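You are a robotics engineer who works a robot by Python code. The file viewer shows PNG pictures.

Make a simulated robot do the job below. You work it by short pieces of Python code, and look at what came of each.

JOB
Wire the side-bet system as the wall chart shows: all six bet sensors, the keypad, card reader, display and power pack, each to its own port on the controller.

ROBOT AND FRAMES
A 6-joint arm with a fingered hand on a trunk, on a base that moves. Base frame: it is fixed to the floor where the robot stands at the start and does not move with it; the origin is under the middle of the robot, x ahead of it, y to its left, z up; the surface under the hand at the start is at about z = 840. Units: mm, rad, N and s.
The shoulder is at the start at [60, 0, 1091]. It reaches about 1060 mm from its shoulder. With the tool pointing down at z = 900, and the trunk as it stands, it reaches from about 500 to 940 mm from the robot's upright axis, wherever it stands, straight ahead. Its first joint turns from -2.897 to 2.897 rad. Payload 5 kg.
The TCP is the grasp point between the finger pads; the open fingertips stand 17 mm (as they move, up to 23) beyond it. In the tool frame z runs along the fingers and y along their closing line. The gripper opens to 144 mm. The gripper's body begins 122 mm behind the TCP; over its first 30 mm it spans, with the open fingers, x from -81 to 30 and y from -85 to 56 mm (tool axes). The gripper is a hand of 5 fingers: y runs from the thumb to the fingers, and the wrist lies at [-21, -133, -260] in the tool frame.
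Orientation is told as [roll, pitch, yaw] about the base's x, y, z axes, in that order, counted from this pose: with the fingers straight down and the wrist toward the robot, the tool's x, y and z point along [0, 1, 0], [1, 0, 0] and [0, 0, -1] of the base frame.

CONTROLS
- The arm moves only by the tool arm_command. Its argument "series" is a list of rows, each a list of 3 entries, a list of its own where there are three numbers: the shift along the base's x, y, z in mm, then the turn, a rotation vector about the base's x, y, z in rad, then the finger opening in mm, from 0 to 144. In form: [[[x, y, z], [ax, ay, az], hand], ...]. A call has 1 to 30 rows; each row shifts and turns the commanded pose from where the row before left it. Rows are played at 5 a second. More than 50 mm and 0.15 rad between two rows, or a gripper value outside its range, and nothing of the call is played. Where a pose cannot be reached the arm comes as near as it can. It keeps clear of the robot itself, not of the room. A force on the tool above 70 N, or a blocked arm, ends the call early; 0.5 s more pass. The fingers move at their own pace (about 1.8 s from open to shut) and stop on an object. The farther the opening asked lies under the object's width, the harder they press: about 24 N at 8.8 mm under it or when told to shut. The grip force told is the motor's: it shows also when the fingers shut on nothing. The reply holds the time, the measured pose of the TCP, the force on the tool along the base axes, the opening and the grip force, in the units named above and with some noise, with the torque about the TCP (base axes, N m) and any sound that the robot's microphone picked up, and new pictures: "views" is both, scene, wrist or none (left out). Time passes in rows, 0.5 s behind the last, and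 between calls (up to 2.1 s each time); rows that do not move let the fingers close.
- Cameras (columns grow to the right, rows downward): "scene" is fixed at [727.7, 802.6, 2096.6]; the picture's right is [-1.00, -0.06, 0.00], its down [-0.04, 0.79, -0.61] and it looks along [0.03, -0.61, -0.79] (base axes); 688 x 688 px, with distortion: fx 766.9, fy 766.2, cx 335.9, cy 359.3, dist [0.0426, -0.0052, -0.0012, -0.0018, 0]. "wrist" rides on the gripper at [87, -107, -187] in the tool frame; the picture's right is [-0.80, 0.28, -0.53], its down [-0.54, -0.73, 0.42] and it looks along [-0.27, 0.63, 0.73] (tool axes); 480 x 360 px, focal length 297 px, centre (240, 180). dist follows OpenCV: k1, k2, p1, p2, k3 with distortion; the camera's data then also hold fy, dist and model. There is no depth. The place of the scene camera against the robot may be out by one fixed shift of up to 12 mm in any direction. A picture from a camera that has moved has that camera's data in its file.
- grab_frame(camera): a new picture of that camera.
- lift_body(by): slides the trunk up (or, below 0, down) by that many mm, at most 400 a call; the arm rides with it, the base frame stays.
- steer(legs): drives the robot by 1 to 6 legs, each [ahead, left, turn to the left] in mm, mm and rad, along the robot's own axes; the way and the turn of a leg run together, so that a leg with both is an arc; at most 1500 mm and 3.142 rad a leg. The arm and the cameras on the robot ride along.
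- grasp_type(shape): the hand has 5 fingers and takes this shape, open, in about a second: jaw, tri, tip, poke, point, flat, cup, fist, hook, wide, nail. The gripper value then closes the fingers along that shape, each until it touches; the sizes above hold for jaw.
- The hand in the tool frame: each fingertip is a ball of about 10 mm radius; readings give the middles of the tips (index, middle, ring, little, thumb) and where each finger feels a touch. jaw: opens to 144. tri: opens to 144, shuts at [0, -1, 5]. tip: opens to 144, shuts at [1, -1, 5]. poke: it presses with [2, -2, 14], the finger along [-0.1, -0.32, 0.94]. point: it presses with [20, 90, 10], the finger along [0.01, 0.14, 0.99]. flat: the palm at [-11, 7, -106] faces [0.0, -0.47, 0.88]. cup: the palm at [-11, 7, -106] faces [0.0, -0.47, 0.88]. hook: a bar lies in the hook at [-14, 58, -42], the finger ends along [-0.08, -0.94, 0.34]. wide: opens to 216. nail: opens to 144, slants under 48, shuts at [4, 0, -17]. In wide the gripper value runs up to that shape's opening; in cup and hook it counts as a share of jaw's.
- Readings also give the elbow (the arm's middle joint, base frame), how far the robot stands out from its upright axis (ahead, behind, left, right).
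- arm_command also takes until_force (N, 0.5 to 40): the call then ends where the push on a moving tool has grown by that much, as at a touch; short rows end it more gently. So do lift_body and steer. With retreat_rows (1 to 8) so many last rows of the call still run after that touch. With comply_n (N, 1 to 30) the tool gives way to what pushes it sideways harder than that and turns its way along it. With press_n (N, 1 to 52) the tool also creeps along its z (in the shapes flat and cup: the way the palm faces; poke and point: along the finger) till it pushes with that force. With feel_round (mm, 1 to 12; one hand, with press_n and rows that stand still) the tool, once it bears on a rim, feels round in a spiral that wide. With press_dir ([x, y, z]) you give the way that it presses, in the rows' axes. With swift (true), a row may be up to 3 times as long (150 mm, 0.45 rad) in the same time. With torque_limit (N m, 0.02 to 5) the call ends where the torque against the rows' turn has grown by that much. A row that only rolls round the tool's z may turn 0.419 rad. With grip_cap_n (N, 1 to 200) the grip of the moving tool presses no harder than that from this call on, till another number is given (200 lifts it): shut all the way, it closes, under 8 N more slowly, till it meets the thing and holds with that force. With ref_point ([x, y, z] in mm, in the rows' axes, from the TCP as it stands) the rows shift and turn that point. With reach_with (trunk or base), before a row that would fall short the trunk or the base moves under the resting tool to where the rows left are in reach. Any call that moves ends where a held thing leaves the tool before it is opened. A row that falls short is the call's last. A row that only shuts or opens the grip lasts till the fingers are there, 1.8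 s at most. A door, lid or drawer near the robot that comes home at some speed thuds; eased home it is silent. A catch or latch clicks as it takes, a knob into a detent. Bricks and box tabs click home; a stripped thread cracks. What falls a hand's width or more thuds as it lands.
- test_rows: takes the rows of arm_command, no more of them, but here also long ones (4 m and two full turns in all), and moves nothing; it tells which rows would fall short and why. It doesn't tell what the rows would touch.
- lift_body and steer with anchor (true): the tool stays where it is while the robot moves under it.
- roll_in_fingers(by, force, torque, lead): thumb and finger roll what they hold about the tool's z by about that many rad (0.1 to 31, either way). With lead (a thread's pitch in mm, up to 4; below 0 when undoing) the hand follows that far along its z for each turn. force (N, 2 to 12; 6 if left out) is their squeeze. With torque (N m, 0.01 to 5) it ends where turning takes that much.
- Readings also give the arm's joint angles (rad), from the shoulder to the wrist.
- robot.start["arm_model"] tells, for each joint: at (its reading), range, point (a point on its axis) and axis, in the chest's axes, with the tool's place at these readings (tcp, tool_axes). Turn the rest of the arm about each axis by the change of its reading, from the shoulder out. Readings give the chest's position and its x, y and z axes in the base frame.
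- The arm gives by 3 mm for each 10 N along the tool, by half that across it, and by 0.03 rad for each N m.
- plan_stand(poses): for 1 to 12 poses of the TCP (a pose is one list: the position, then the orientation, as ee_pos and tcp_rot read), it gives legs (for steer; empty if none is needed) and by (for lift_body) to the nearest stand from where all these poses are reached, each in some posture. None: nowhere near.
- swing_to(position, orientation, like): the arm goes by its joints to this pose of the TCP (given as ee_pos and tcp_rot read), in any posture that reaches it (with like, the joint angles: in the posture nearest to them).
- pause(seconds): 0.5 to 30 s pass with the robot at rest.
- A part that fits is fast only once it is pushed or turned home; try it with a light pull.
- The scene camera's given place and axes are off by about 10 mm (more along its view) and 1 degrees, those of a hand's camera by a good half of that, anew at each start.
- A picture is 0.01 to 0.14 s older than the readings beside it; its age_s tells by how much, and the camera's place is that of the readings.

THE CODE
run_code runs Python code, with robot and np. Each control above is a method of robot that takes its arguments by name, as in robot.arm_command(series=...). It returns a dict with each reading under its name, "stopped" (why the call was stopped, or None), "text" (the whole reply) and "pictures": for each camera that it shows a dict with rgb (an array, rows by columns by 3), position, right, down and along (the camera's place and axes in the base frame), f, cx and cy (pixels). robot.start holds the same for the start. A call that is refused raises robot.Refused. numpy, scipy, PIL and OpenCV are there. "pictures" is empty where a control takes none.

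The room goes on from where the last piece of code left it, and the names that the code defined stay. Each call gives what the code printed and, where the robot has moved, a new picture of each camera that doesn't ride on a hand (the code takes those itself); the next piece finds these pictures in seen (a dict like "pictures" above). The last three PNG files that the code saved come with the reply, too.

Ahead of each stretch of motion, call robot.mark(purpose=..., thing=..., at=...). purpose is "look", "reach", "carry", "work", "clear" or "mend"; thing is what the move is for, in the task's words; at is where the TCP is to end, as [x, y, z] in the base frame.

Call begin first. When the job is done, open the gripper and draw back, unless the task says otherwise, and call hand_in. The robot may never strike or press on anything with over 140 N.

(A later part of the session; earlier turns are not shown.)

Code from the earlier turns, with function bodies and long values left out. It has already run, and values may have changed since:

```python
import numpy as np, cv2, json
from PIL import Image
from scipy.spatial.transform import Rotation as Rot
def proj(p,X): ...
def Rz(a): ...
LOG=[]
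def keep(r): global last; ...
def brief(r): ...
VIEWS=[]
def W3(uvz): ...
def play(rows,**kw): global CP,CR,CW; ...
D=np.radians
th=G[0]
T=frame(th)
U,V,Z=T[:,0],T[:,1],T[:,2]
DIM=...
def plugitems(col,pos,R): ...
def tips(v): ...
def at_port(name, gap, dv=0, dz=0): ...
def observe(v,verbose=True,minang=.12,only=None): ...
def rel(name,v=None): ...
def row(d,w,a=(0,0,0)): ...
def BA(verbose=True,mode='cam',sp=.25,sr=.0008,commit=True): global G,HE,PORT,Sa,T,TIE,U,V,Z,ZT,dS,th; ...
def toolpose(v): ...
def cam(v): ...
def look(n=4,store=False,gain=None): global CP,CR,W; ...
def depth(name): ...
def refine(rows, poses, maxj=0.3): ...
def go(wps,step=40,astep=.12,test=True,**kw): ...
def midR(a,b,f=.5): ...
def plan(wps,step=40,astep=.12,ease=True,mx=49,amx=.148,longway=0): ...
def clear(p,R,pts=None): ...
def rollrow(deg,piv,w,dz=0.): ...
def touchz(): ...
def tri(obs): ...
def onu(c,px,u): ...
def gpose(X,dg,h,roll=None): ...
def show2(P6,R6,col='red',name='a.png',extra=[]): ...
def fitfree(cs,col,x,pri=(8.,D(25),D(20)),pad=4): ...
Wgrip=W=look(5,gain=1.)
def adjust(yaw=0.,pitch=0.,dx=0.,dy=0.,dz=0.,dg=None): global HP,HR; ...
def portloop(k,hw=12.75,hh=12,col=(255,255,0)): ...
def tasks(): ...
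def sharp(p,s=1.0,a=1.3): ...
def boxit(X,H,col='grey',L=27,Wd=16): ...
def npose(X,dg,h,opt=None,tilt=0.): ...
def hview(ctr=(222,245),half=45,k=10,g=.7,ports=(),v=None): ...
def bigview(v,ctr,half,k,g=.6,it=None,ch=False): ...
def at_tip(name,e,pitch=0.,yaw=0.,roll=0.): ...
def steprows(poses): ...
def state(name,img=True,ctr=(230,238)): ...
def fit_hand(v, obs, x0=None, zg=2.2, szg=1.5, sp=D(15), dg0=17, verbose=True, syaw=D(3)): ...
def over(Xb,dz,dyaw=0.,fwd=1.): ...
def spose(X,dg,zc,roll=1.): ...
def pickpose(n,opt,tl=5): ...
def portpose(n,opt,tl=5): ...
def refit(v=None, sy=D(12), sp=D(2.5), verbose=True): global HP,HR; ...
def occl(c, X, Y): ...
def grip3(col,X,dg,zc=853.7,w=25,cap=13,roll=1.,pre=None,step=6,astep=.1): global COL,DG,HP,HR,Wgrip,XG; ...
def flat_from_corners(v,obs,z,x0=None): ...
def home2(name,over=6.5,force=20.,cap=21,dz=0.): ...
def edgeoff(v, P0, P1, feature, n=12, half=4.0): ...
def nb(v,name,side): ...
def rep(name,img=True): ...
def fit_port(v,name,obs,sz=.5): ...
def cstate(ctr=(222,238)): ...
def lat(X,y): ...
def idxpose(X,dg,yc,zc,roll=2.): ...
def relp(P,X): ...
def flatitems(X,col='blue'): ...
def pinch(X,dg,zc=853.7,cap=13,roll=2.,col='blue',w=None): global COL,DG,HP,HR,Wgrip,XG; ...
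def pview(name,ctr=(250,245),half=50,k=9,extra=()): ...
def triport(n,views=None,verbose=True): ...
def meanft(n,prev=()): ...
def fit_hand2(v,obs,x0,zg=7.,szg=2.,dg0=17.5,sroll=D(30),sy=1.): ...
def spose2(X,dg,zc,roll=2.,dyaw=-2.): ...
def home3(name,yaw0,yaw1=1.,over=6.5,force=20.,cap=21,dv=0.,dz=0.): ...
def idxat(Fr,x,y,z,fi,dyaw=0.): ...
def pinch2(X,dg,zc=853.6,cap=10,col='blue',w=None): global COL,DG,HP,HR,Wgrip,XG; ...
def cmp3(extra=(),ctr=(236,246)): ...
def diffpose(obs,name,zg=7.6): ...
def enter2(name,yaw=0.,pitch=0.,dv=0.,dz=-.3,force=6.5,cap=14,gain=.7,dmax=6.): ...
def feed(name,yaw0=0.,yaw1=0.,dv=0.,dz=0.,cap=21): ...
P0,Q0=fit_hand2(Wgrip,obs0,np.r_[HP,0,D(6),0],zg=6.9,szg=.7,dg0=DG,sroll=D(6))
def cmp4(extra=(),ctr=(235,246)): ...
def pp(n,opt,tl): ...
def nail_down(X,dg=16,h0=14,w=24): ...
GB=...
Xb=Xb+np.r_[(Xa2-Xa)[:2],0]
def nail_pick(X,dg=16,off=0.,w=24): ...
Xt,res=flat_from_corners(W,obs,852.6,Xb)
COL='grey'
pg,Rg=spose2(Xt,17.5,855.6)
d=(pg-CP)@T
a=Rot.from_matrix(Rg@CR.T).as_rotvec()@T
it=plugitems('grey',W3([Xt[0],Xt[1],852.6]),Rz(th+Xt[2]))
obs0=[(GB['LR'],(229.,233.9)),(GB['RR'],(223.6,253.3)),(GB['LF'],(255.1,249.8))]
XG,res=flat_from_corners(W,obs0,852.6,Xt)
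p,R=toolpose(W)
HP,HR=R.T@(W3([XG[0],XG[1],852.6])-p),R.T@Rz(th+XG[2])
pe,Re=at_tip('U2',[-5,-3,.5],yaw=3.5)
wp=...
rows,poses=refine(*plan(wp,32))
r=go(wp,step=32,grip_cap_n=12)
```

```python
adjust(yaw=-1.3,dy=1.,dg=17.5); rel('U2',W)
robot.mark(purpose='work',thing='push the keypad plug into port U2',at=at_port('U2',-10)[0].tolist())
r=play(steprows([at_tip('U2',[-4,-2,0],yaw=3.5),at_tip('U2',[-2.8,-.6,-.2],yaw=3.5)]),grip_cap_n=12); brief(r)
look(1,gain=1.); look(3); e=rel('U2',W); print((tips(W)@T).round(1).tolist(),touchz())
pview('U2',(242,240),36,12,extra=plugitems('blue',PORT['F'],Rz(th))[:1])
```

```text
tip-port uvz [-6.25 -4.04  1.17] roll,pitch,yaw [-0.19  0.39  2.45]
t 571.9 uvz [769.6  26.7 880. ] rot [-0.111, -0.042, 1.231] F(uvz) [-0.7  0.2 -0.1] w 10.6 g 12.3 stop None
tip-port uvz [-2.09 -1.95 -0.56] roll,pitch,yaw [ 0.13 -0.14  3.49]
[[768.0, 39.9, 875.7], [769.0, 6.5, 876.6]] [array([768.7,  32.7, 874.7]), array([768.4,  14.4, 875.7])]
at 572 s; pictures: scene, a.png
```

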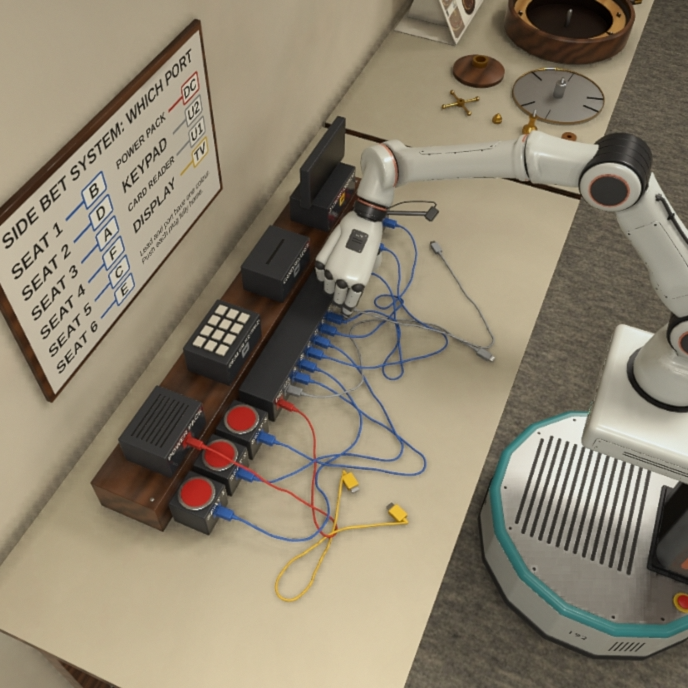

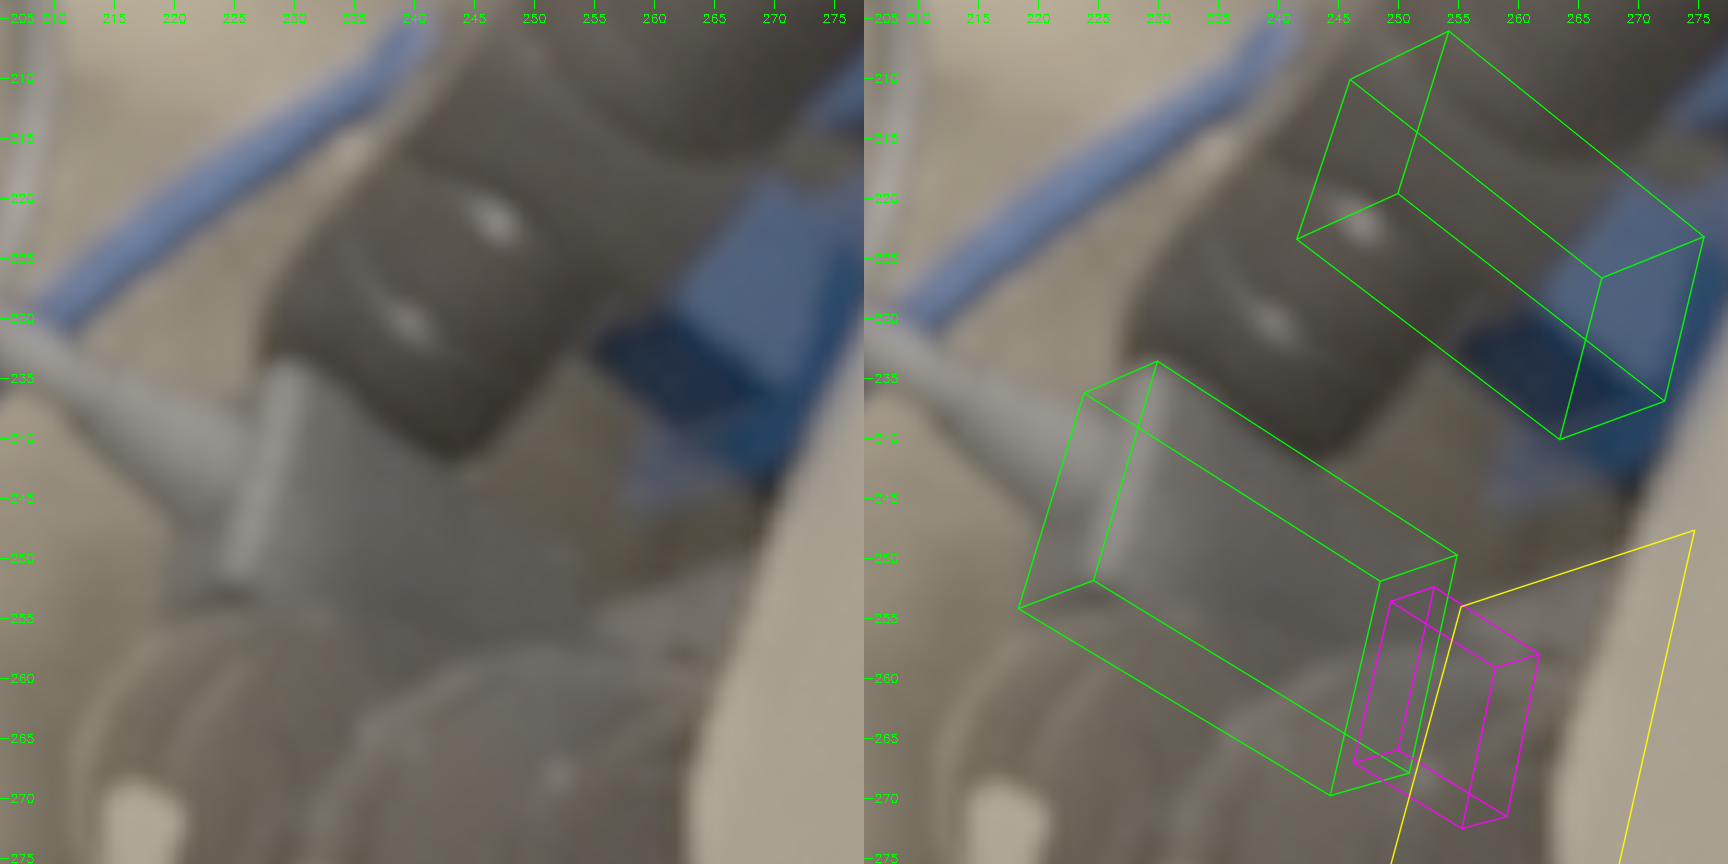

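```python
r=play([row([.5,1.1,.3],0)],grip_cap_n=13); brief(r); look(2,gain=1.); e=rel('U2',W)
dv=np.clip(-.4-e[1],-.6,.6)*.6; dz=np.clip(-.1-e[2],-.8,.8)*.6
r=play([row([1.2,dv,dz],0),row([2,0,0],0),row([2,0,0],0),row([2,0,0],0)],until_force=6,grip_cap_n=15); brief(r)
look(1,gain=1.); look(3); e=rel('U2',W); print(W['read']['fingertips'][0::4],(tips(W)@T).round(1).tolist(),touchz(),(np.array(r['torque'])@T).round(2))
pview('U2',(242,240),36,12,extra=plugitems('blue',PORT['F'],Rz(th))[:1])
```

```text
t 572.4 uvz [769.3  27.7 881.2] rot [-0.11, -0.039, 1.231] F(uvz) [-0.9 -0.1  0.6] w 11.6 g 13.0 stop None
tip-port uvz [-1.67 -0.31  0.09] roll,pitch,yaw [-0.   -0.07  3.5 ]
t 573.9 uvz [772.7  28.5 881.1] rot [-0.109, -0.042, 1.232] F(uvz) [-3.  -1.3  0.6] w 10.9 g 15.5 stop stopped in row 4: the force on the tool changed by as much as was asked; the commanded pose now lies on the row's line, as far along as the tool got
tip-port uvz [ 1.29 -0.16 -0.21] roll,pitch,yaw [ 0.16 -0.05  3.5 ]
[[0.5, 13.0, 6.2], [1.1, -19.1, 4.4]] [[772.3, 40.6, 875.5], [772.0, 8.4, 875.8]] [array([772.1,  35.7, 876.4]), array([771. ,  16. , 876.8])] [ 0.03 -0.01  0.01]
at 574 s; pictures: scene, a.png
```

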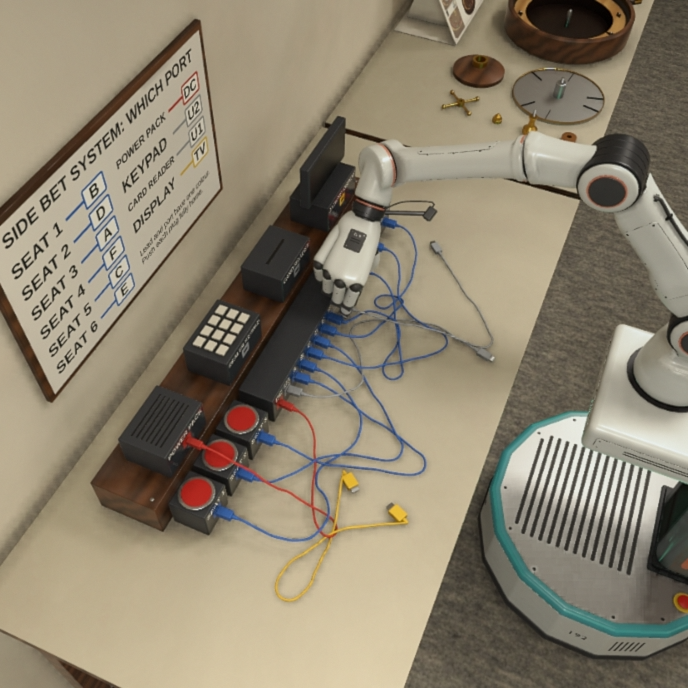

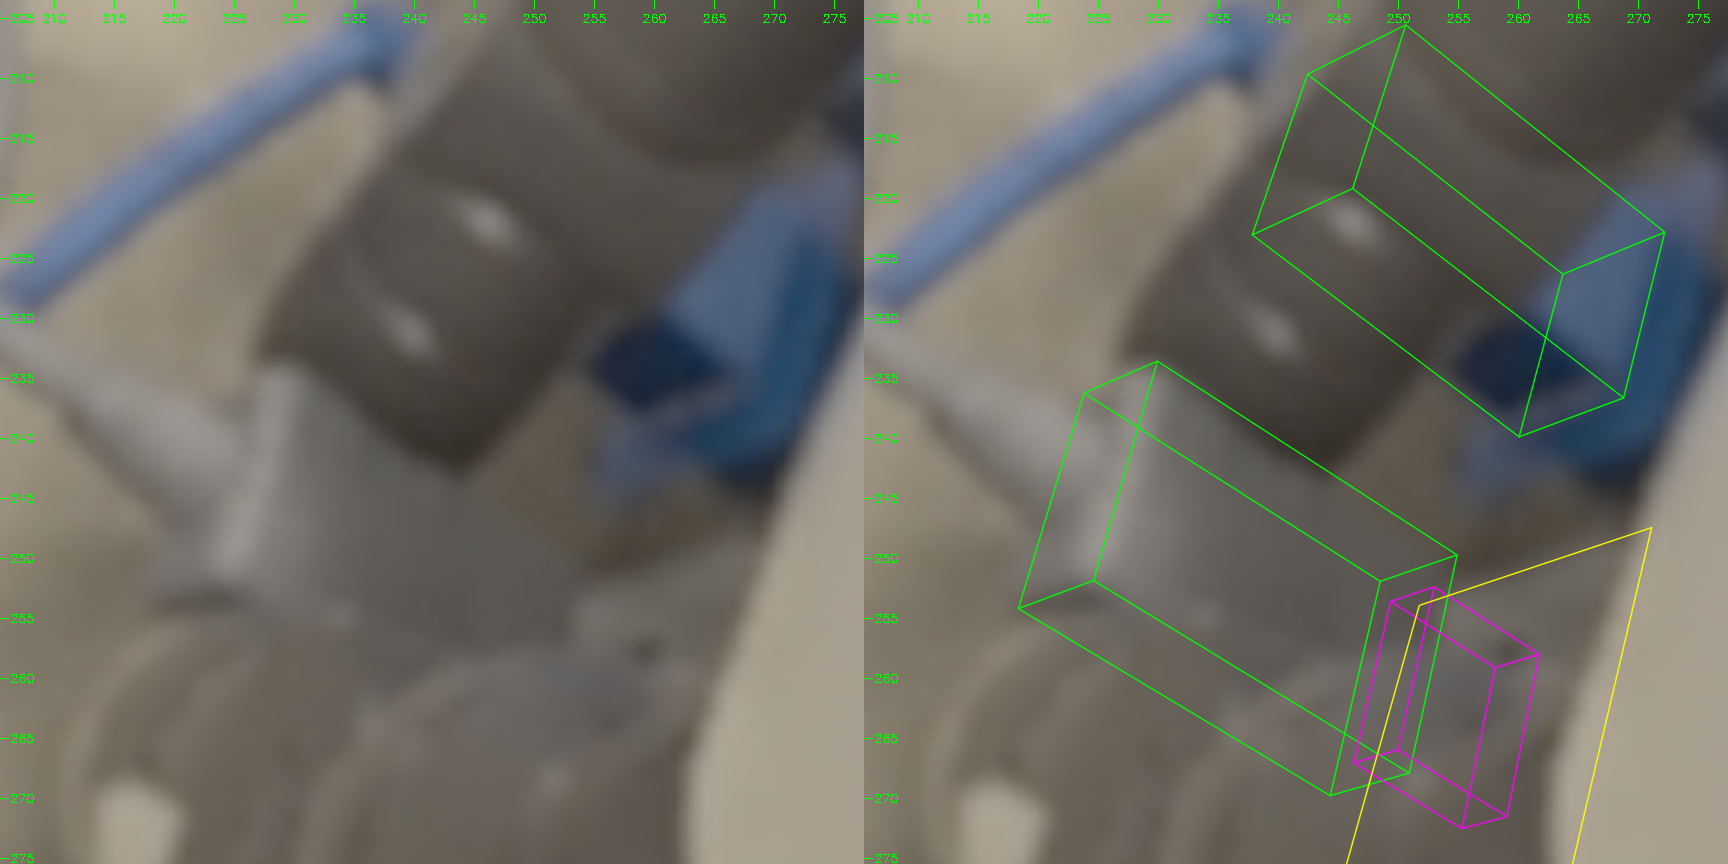

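```python
look(12); p,R=toolpose(W)
hole=lambda n,a,b:('loop',np.array([PORT[n]+i*V*a+j*Z*b for i,j in((-1,-1),(1,-1),(1,1),(-1,1))]),(0,255,255))
it=plugitems(COL,p+R@HP,R@HR)+[hole('U2',6.5,2.8),hole('U2',12.75,12)]
def stretch(im):
    im=im.astype(np.float32); lo,hi=np.percentile(im,2),np.percentile(im,92); return np.clip((im-lo)/(hi-lo)*255,0,255).astype(np.uint8)
# a clear earlier view of an empty grey port
vs=[v for v in VIEWS if 'U2' in v.get('obs',{})]; v=min(vs,key=lambda v:np.linalg.norm(cam(v)['position']-PORT['U2'])); print(v['read']['time'],(cam(v)['position']@T).round(0))
c0=proj(cam(v),PORT['U2']).astype(int).ravel()
Image.fromarray(np.vstack([np.hstack([stretch(bigview(W,(256,255),18,22,g=.6)),bigview(W,(256,255),18,22,g=.5,it=it)]),np.hstack([bigview(v,c0,18,22,g=.6),bigview(v,c0,18,22,g=.6,it=it[2:])])])).save('a.png')
```

```text
245.3 [ 567.   34. 1049.]
at 574 s; pictures: a.png
```

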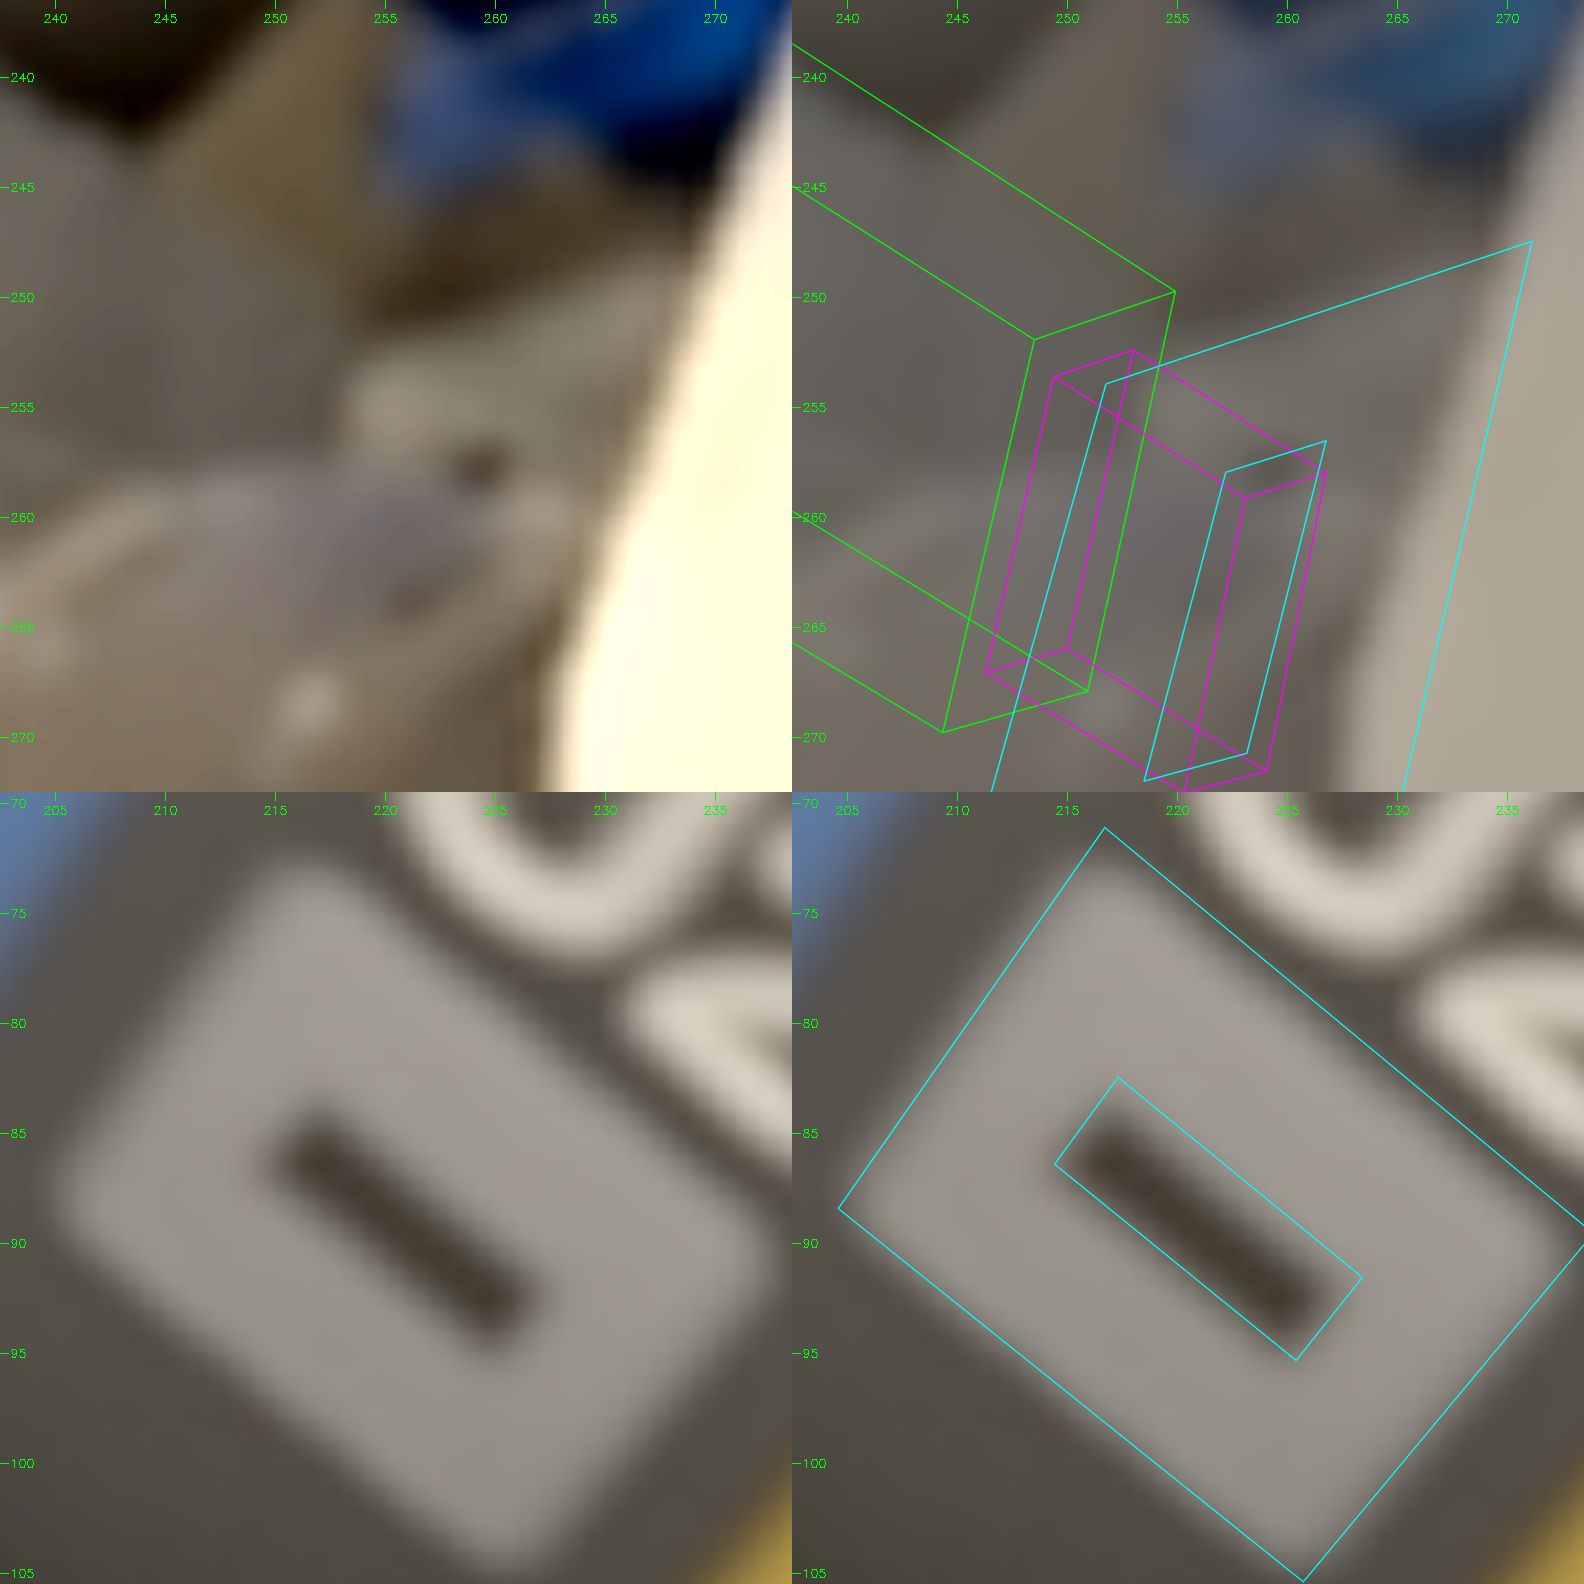

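```python
r=play([row([0,.3,-.2],0,[0,0,D(.7)])]*5,press_n=3.5,press_dir=U.tolist(),grip_cap_n=15); brief(r)
look(1,gain=1.); look(8); e=rel('U2',W); print(W['read']['fingertips'][0::4],(tips(W)@T).round(1).tolist(),touchz(),(np.array(r['torque'])@T).round(2))
def holeview(n,ctr=(246,248),half=28,k=15):
    p,R=toolpose(W); it=plugitems(COL,p+R@HP,R@HR)+[hole(n,*{'grey':(6.2,2.4),'yellow':(7.2,2.4)}[COL]),hole(n,12.75,12)]
    Image.fromarray(np.hstack([stretch(bigview(W,ctr,half,k,g=.6)),bigview(W,ctr,half,k,g=.5,it=it)])).save('a.png')
holeview('U2')
```

```text
t 575.2 uvz [772.8  28.6 879.9] rot [-0.117, -0.041, 1.291] F(uvz) [-5.3 -3.6  1.9] w 11.0 g 15.0 stop None
tip-port uvz [ 1.02  2.1  -0.53] roll,pitch,yaw [ 0.05 -0.48  6.93]
[[0.5, 13.0, 6.2], [2.2, -20.6, 4.1]] [[771.4, 41.1, 874.9], [772.0, 7.4, 875.4]] [array([770. ,  36.2, 876. ]), array([772.7,  17.2, 876.2])] [-0.    0.01 -0.03]
at 575 s; pictures: scene, a.png
```

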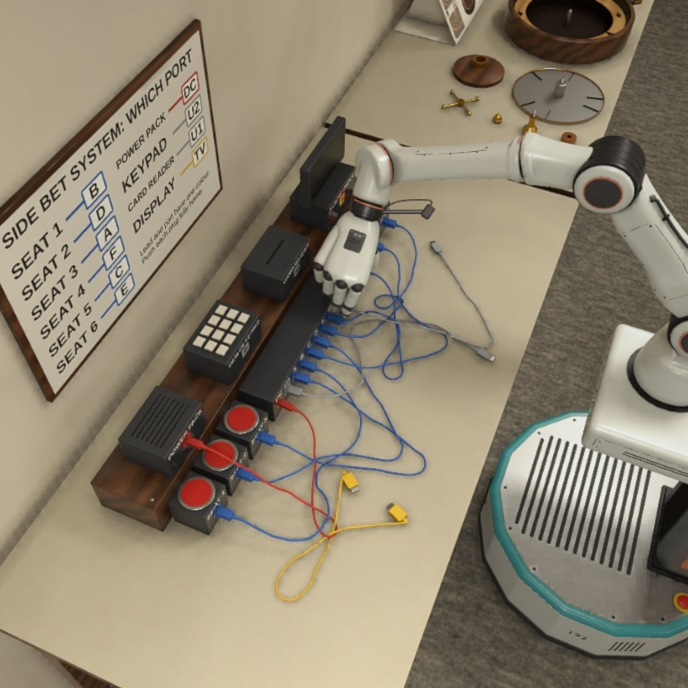

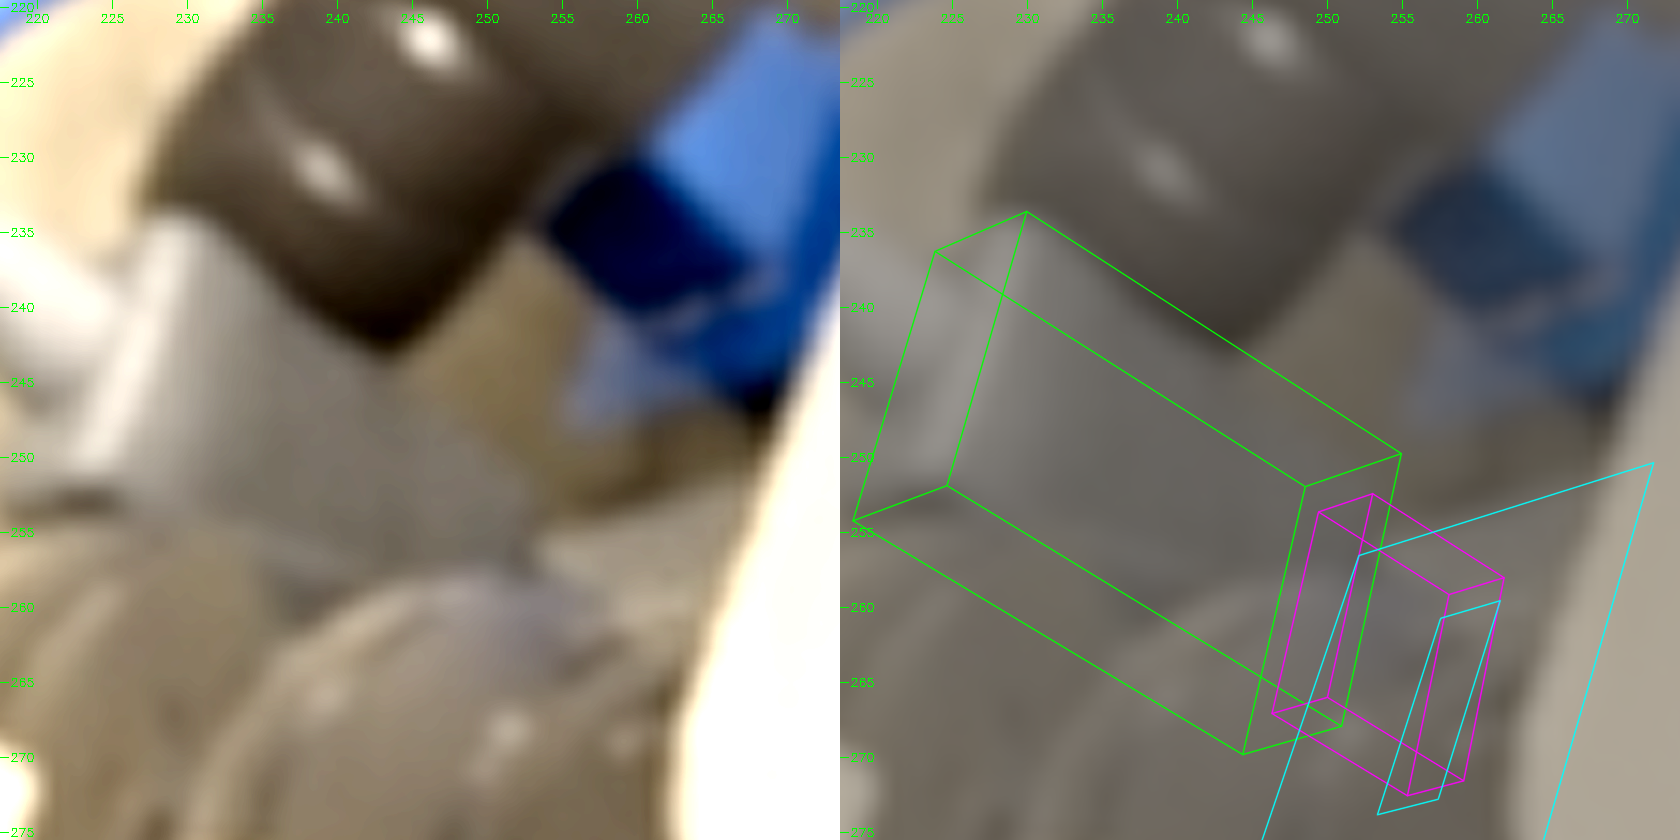

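```python
import time, inspect
look(6)
print(DIM, GB)
print(depth('U2').round(1))
Image.fromarray(W['rgb'].astype(np.uint8)).resize((960,720),Image.LANCZOS).save('b.png')
holeview('U2')
```

```text
{'blue': {'L': np.float64(27.11393200373625), 'W': np.float64(14.955903513446241), 'H': np.float64(11.04373941336816), 'tl': 12.5, 'tw': 11.7, 'th': 8.0}, 'grey': {'L': 27.0, 'W': 16.0, 'H': 8.0, 'tl': 10.0, 'tw': 12.0, 'th': 4.5}, 'red': {'L': np.float64(26.868982103240832), 'W': 11.0, 'H': 10.5, 'tl': 9.5, 'tw': 5.5, 'th': 5.5}, 'yellow': {'L': 28.0, 'W': 21.0, 'H': 10.0, 'tl': 9.0, 'tw': 14.0, 'th': 4.5}} {'LF': [0, 7.7, 3.9], 'LR': [-27, 7.7, 3.9], 'RR': [-27, -7.7, 3.9], 'RF': [0, -7.7, 3.9], 'RRb': [-27, -7.7, -3.9], 'LRb': [-27, 7.7, -3.9], 'tL': [9.8, 5.8, 2.1], 'tR': [9.8, -5.8, 2.1]}
[ 1.   2.1 -0.5]
at 575 s; pictures: b.png, a.png
```

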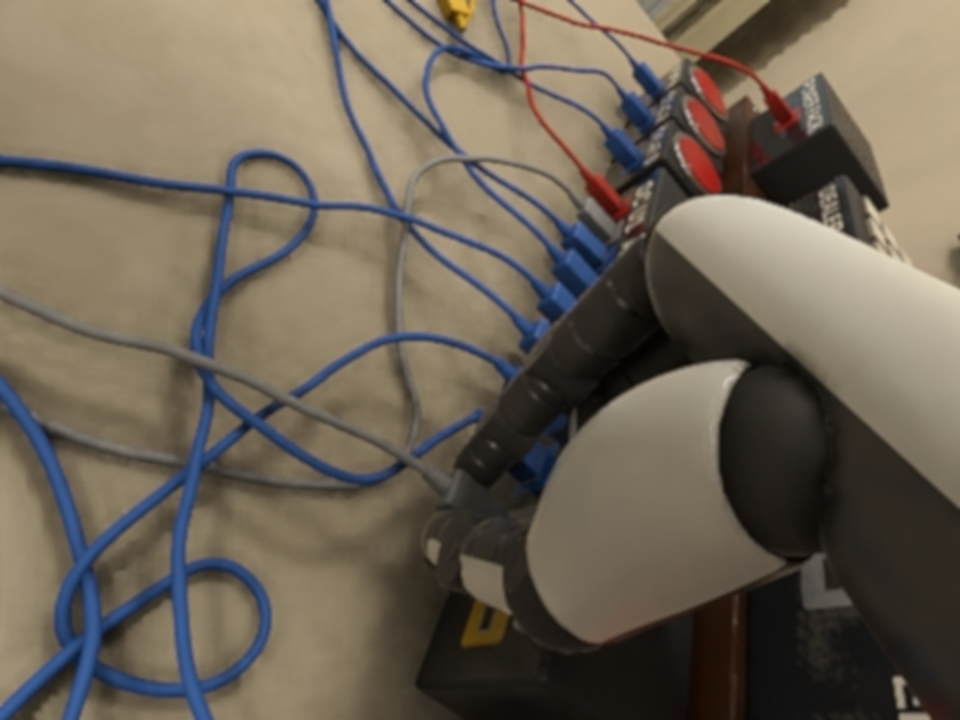

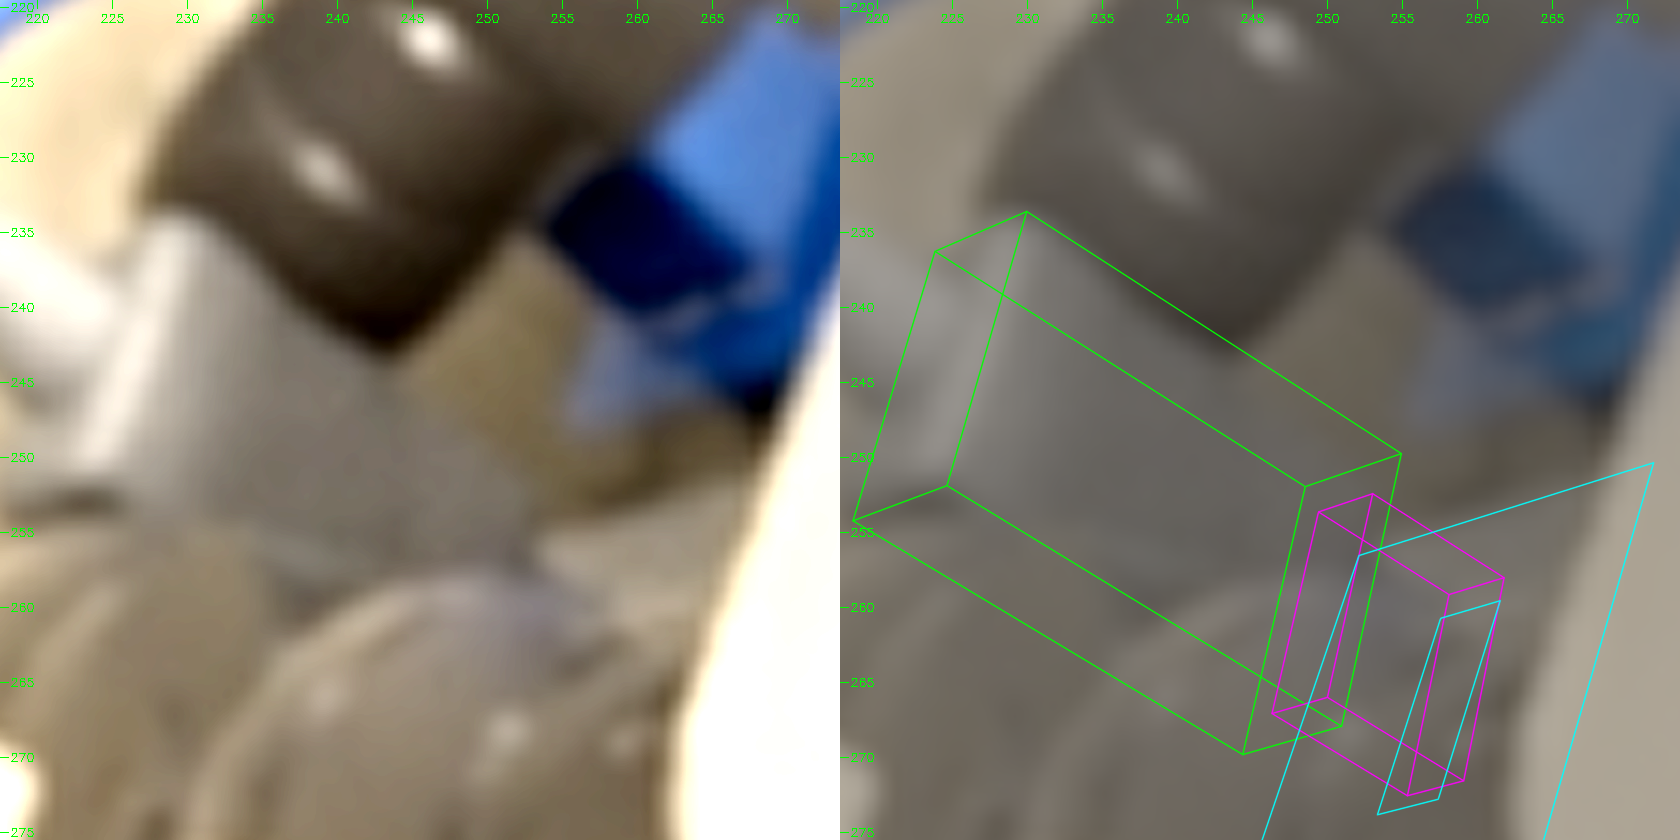

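```python
look(16)
def zoom(ctr,half,k,lo=None,hi=None,it=None,v=None):
    v=v or W
    im=bigview(v,ctr,half,k,g=1.,it=it).astype(np.float32)
    g=im[30:,40:].mean(2)
    lo=np.percentile(g,2) if lo is None else lo; hi=np.percentile(g,80) if hi is None else hi
    return np.clip((im-lo)/(hi-lo)*255,0,255).astype(np.uint8)
p,R=toolpose(W)
Image.fromarray(np.hstack([zoom((254,260),14,30),zoom((254,260),14,30,it=plugitems(COL,p+R@HP,R@HR)+[hole('U2',6.2,2.4)])])).save('a.png')
print(last['fingertips'],last.get('touch'),last['torque'])
print((tips(W)@T).round(1),touchz())
```

```text
[[0.5, 13.0, 6.2], [-11.7, -2.8, -84.4], [-35.3, -5.6, -93.2], [-52.7, -7.3, -100.0], [2.2, -20.6, 4.1]] [[2.1, 8.3, 4.7], None, None, None, [0.7, -10.9, 3.9]] [0.0, 0.01, -0.03]
[[771.4  41.1 874.9]
 [772.    7.4 875.4]] [array([770. ,  36.2, 876. ]), array([772.7,  17.2, 876.2])]
at 575 s; pictures: a.png
```

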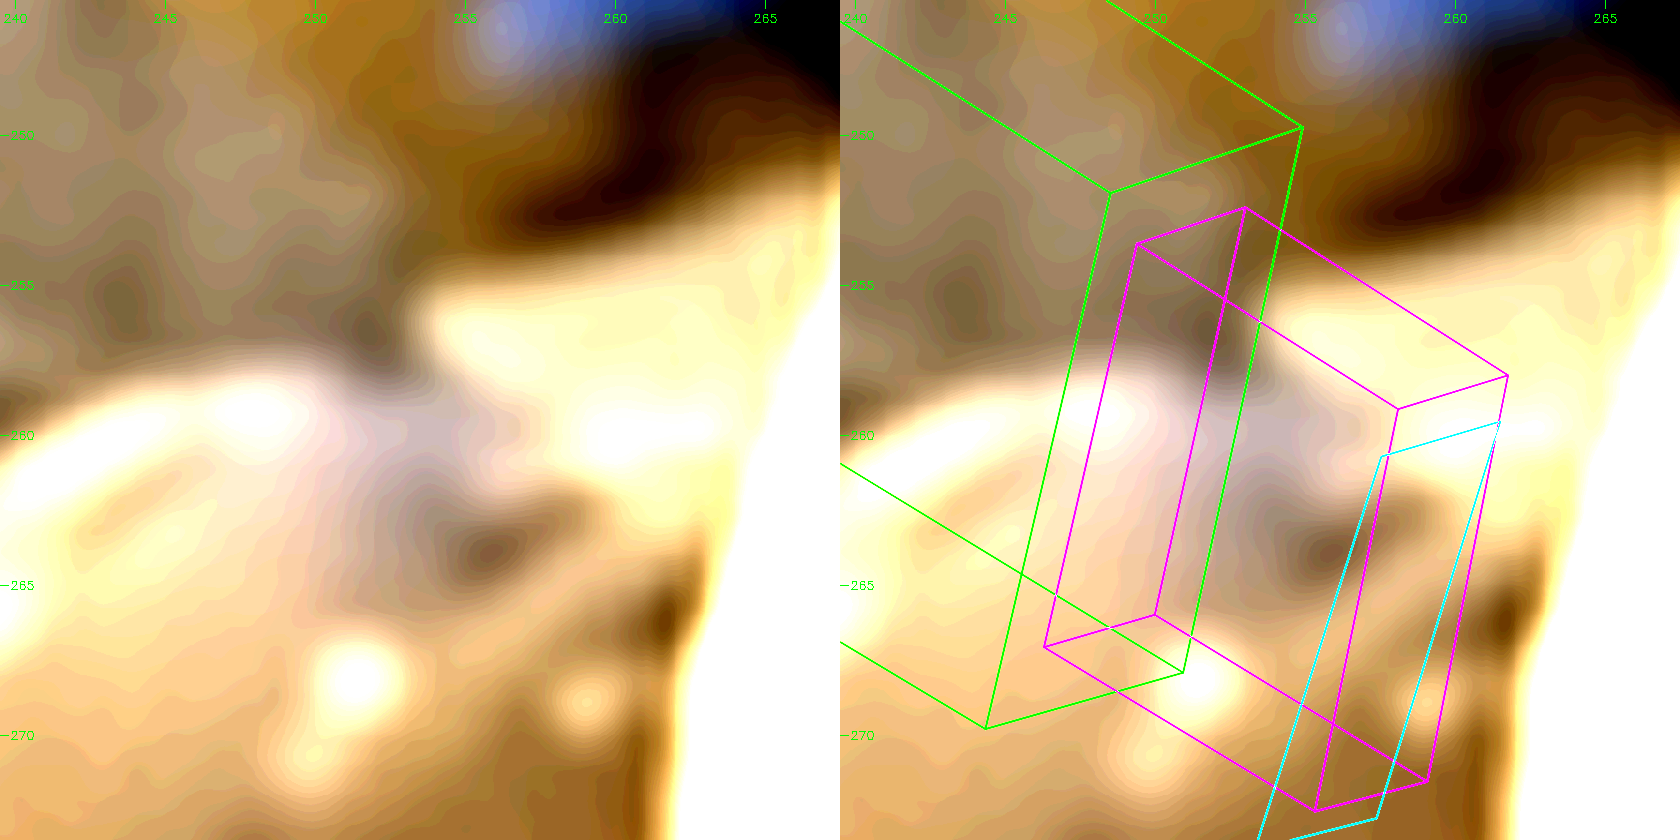

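```python
obs=[(GB['LR'],(228.5,232.8)),(GB['RR'],(222.5,251)),(GB['LF'],(253,252))]
print(HP.round(1),np.degrees(Rot.from_matrix(np.array([[-1,0,0],[0,1,0],[0,0,-1.]])@HR).as_rotvec()).round(1))
Pn,Qn=diffpose(obs,'U2',zg=1.5)
print(P0.round(1))
for l in LOG[-8:]:
    print(l['time'],(np.array(l['ee_pos'])@T).round(1),l['tcp_rot'],(np.array(l['wrist_force'])@T).round(1),l['fingertips'][0],l['fingertips'][4],l.get('touch'),l['gripper_width'],l['grip_force'])
p,R=toolpose(W)
Image.fromarray(np.hstack([zoom((238,247),22,19),zoom((238,247),22,19,it=plugitems(COL,p+R@Pn,R@Qn)+[hole('U2',6.2,2.4)])])).save('a.png')
```

```text
[-17.6  -0.    9.8] [-2.1  6.2  2.8]
HP [-15.3  -2.8   8.8] yaw,pitch,roll [-0.9  7.7 -1.4] +- [1.  1.8 2.7] [0.4 0.5 0.8] res [ 0.4  1.3 -0.4 -0.7 -0.1 -0.5  0.3 -0.3  0.3  0.3 -0.2]
abs  [-1.1 -1.4 -0.2] [1.  1.1 3.4]
diff [-0.7 -3.1  4.1] [-0.8  0.1  3.6]
[-16.8   1.6  13.9]
563.6 [ 789.5 -415.   863. ] [-0.1, -0.032, 0.121] [ 0.7 -0.3  0.1] [1.5, 23.5, 6.7] [0.0, -29.5, 4.3] None 30.4 0.0
565.3 [ 791.9 -414.2  861. ] [-0.108, -0.041, 0.123] [-0.2 -0.4  0.7] [1.2, 12.9, 6.1] [0.2, -20.1, 4.3] [[0.5, 6.1, 5.6], None, None, None, [0.3, -11.2, 4.6]] 12.4 12.0
566.6 [ 786.9 -400.3  888.8] [-0.108, -0.041, 0.123] [-0.  -0.5  0. ] [0.8, 12.9, 5.4] [0.2, -20.1, 4.3] [[1.2, 6.4, 5.3], None, None, None, [0.9, -10.3, 4.1]] 12.3 12.1
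570.4 [765.1  25.4 882.5] [-0.101, -0.036, 1.212] [-0.8  0.8  0.3] [1.1, 13.8, 6.5] [0.6, -19.2, 3.3] [[1.5, 6.8, 5.8], None, None, None, [0.4, -9.4, 4.2]] 11.0 12.4
571.9 [769.6  26.7 880. ] [-0.111, -0.042, 1.231] [-0.7  0.2 -0.1] [1.4, 14.2, 5.5] [0.6, -19.2, 3.3] [[0.9, 6.9, 6.3], None, None, None, [1.2, -11.3, 4.5]] 10.6 12.3
572.4 [769.3  27.7 881.2] [-0.11, -0.039, 1.231] [-0.9 -0.1  0.6] [2.1, 13.3, 6.1] [-0.3, -20.0, 4.2] [[1.3, 7.2, 5.5], None, None, None, [0.4, -11.2, 3.6]] 11.6 13.0
573.9 [772.7  28.5 881.1] [-0.109, -0.042, 1.232] [-3.  -1.3  0.6] [0.5, 13.0, 6.2] [1.1, -19.1, 4.4] [[0.7, 8.2, 5.0], None, None, None, [1.9, -11.5, 3.7]] 10.9 15.5
575.2 [772.8  28.6 879.9] [-0.117, -0.041, 1.291] [-5.3 -3.6  1.9] [0.5, 13.0, 6.2] [2.2, -20.6, 4.1] [[2.1, 8.3, 4.7], None, None, None, [0.7, -10.9, 3.9]] 11.0 15.0
at 575 s; pictures: a.png
```

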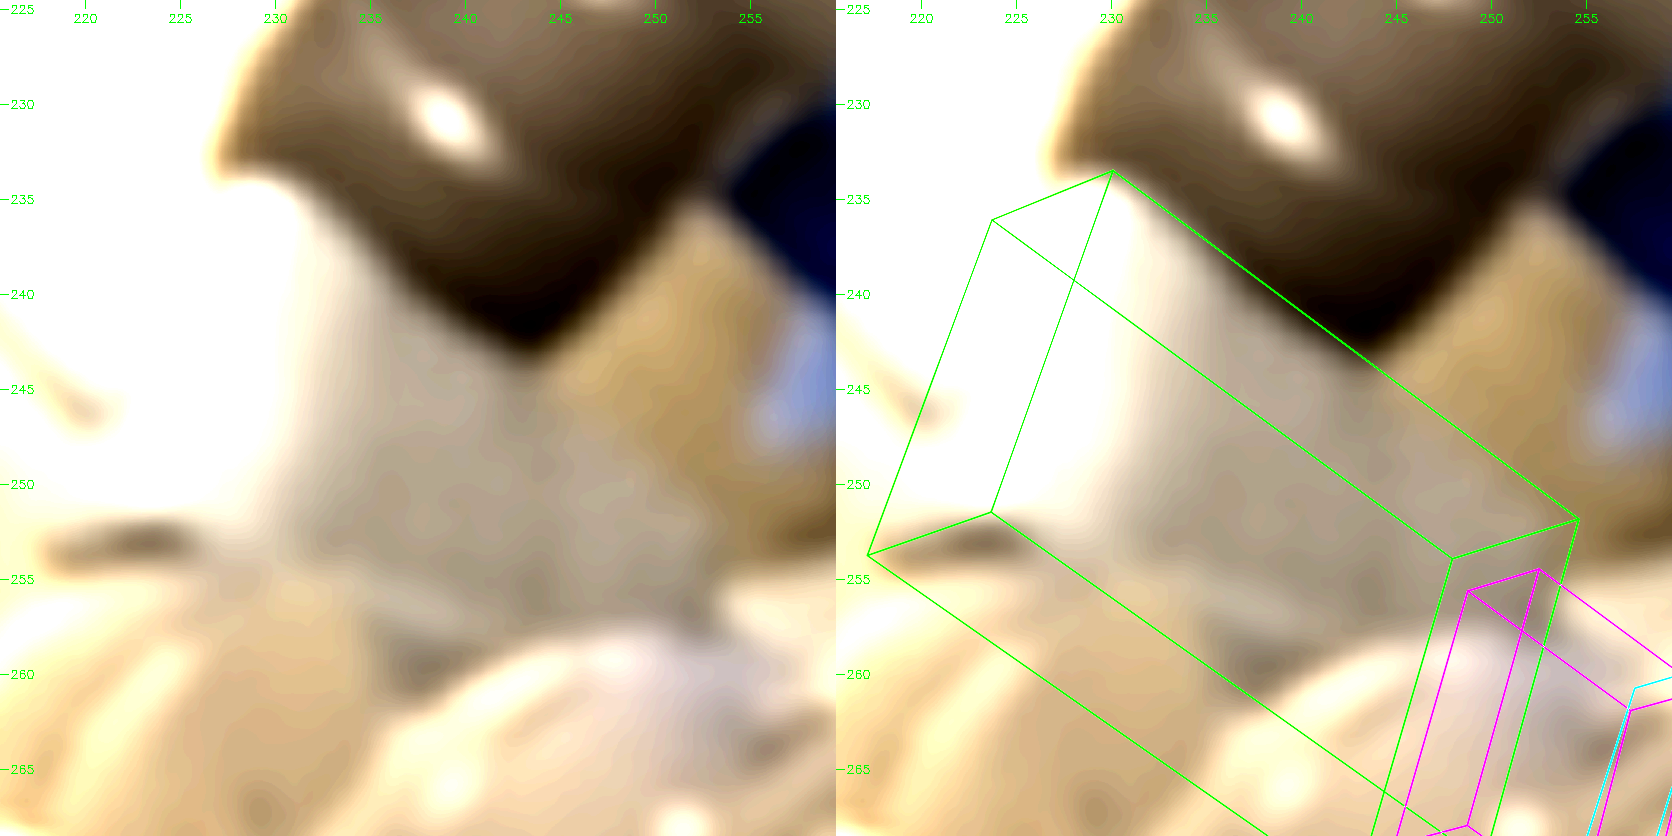

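```python
robot.mark(purpose='mend',thing='keypad lead plug into port U2',at=W3([769.5,28,880]).tolist())
r=play([row([-1.8,0,0],0),row([-1.5,0,0],0)],grip_cap_n=15); brief(r)
look(1,gain=1.); look(10)
print(last['fingertips'][0::4],last['touch'],(tips(W)@T).round(1),depth('U2').round(1))
p,R=toolpose(W)
Image.fromarray(np.hstack([bigview(W,(240,249),24,18,g=.6),zoom((240,249),24,18,it=[hole('U2',6.2,2.4),hole('U2',12.75,12)])])).save('a.png')
```

```text
t 575.8 uvz [770.6  29.  880.5] rot [-0.117, -0.041, 1.293] F(uvz) [-0.6 -2.5  1.1] w 11.0 g 14.8 stop None
[[0.5, 13.0, 6.2], [-1.1, -19.8, 4.2]] [[-0.2, 9.5, 4.8], None, None, None, [0.1, -11.5, 3.9]] [[769.   42.  874.2]
 [772.9   9.4 875. ]] [-1.3  3.1 -1.2]
at 576 s; pictures: scene, a.png
```

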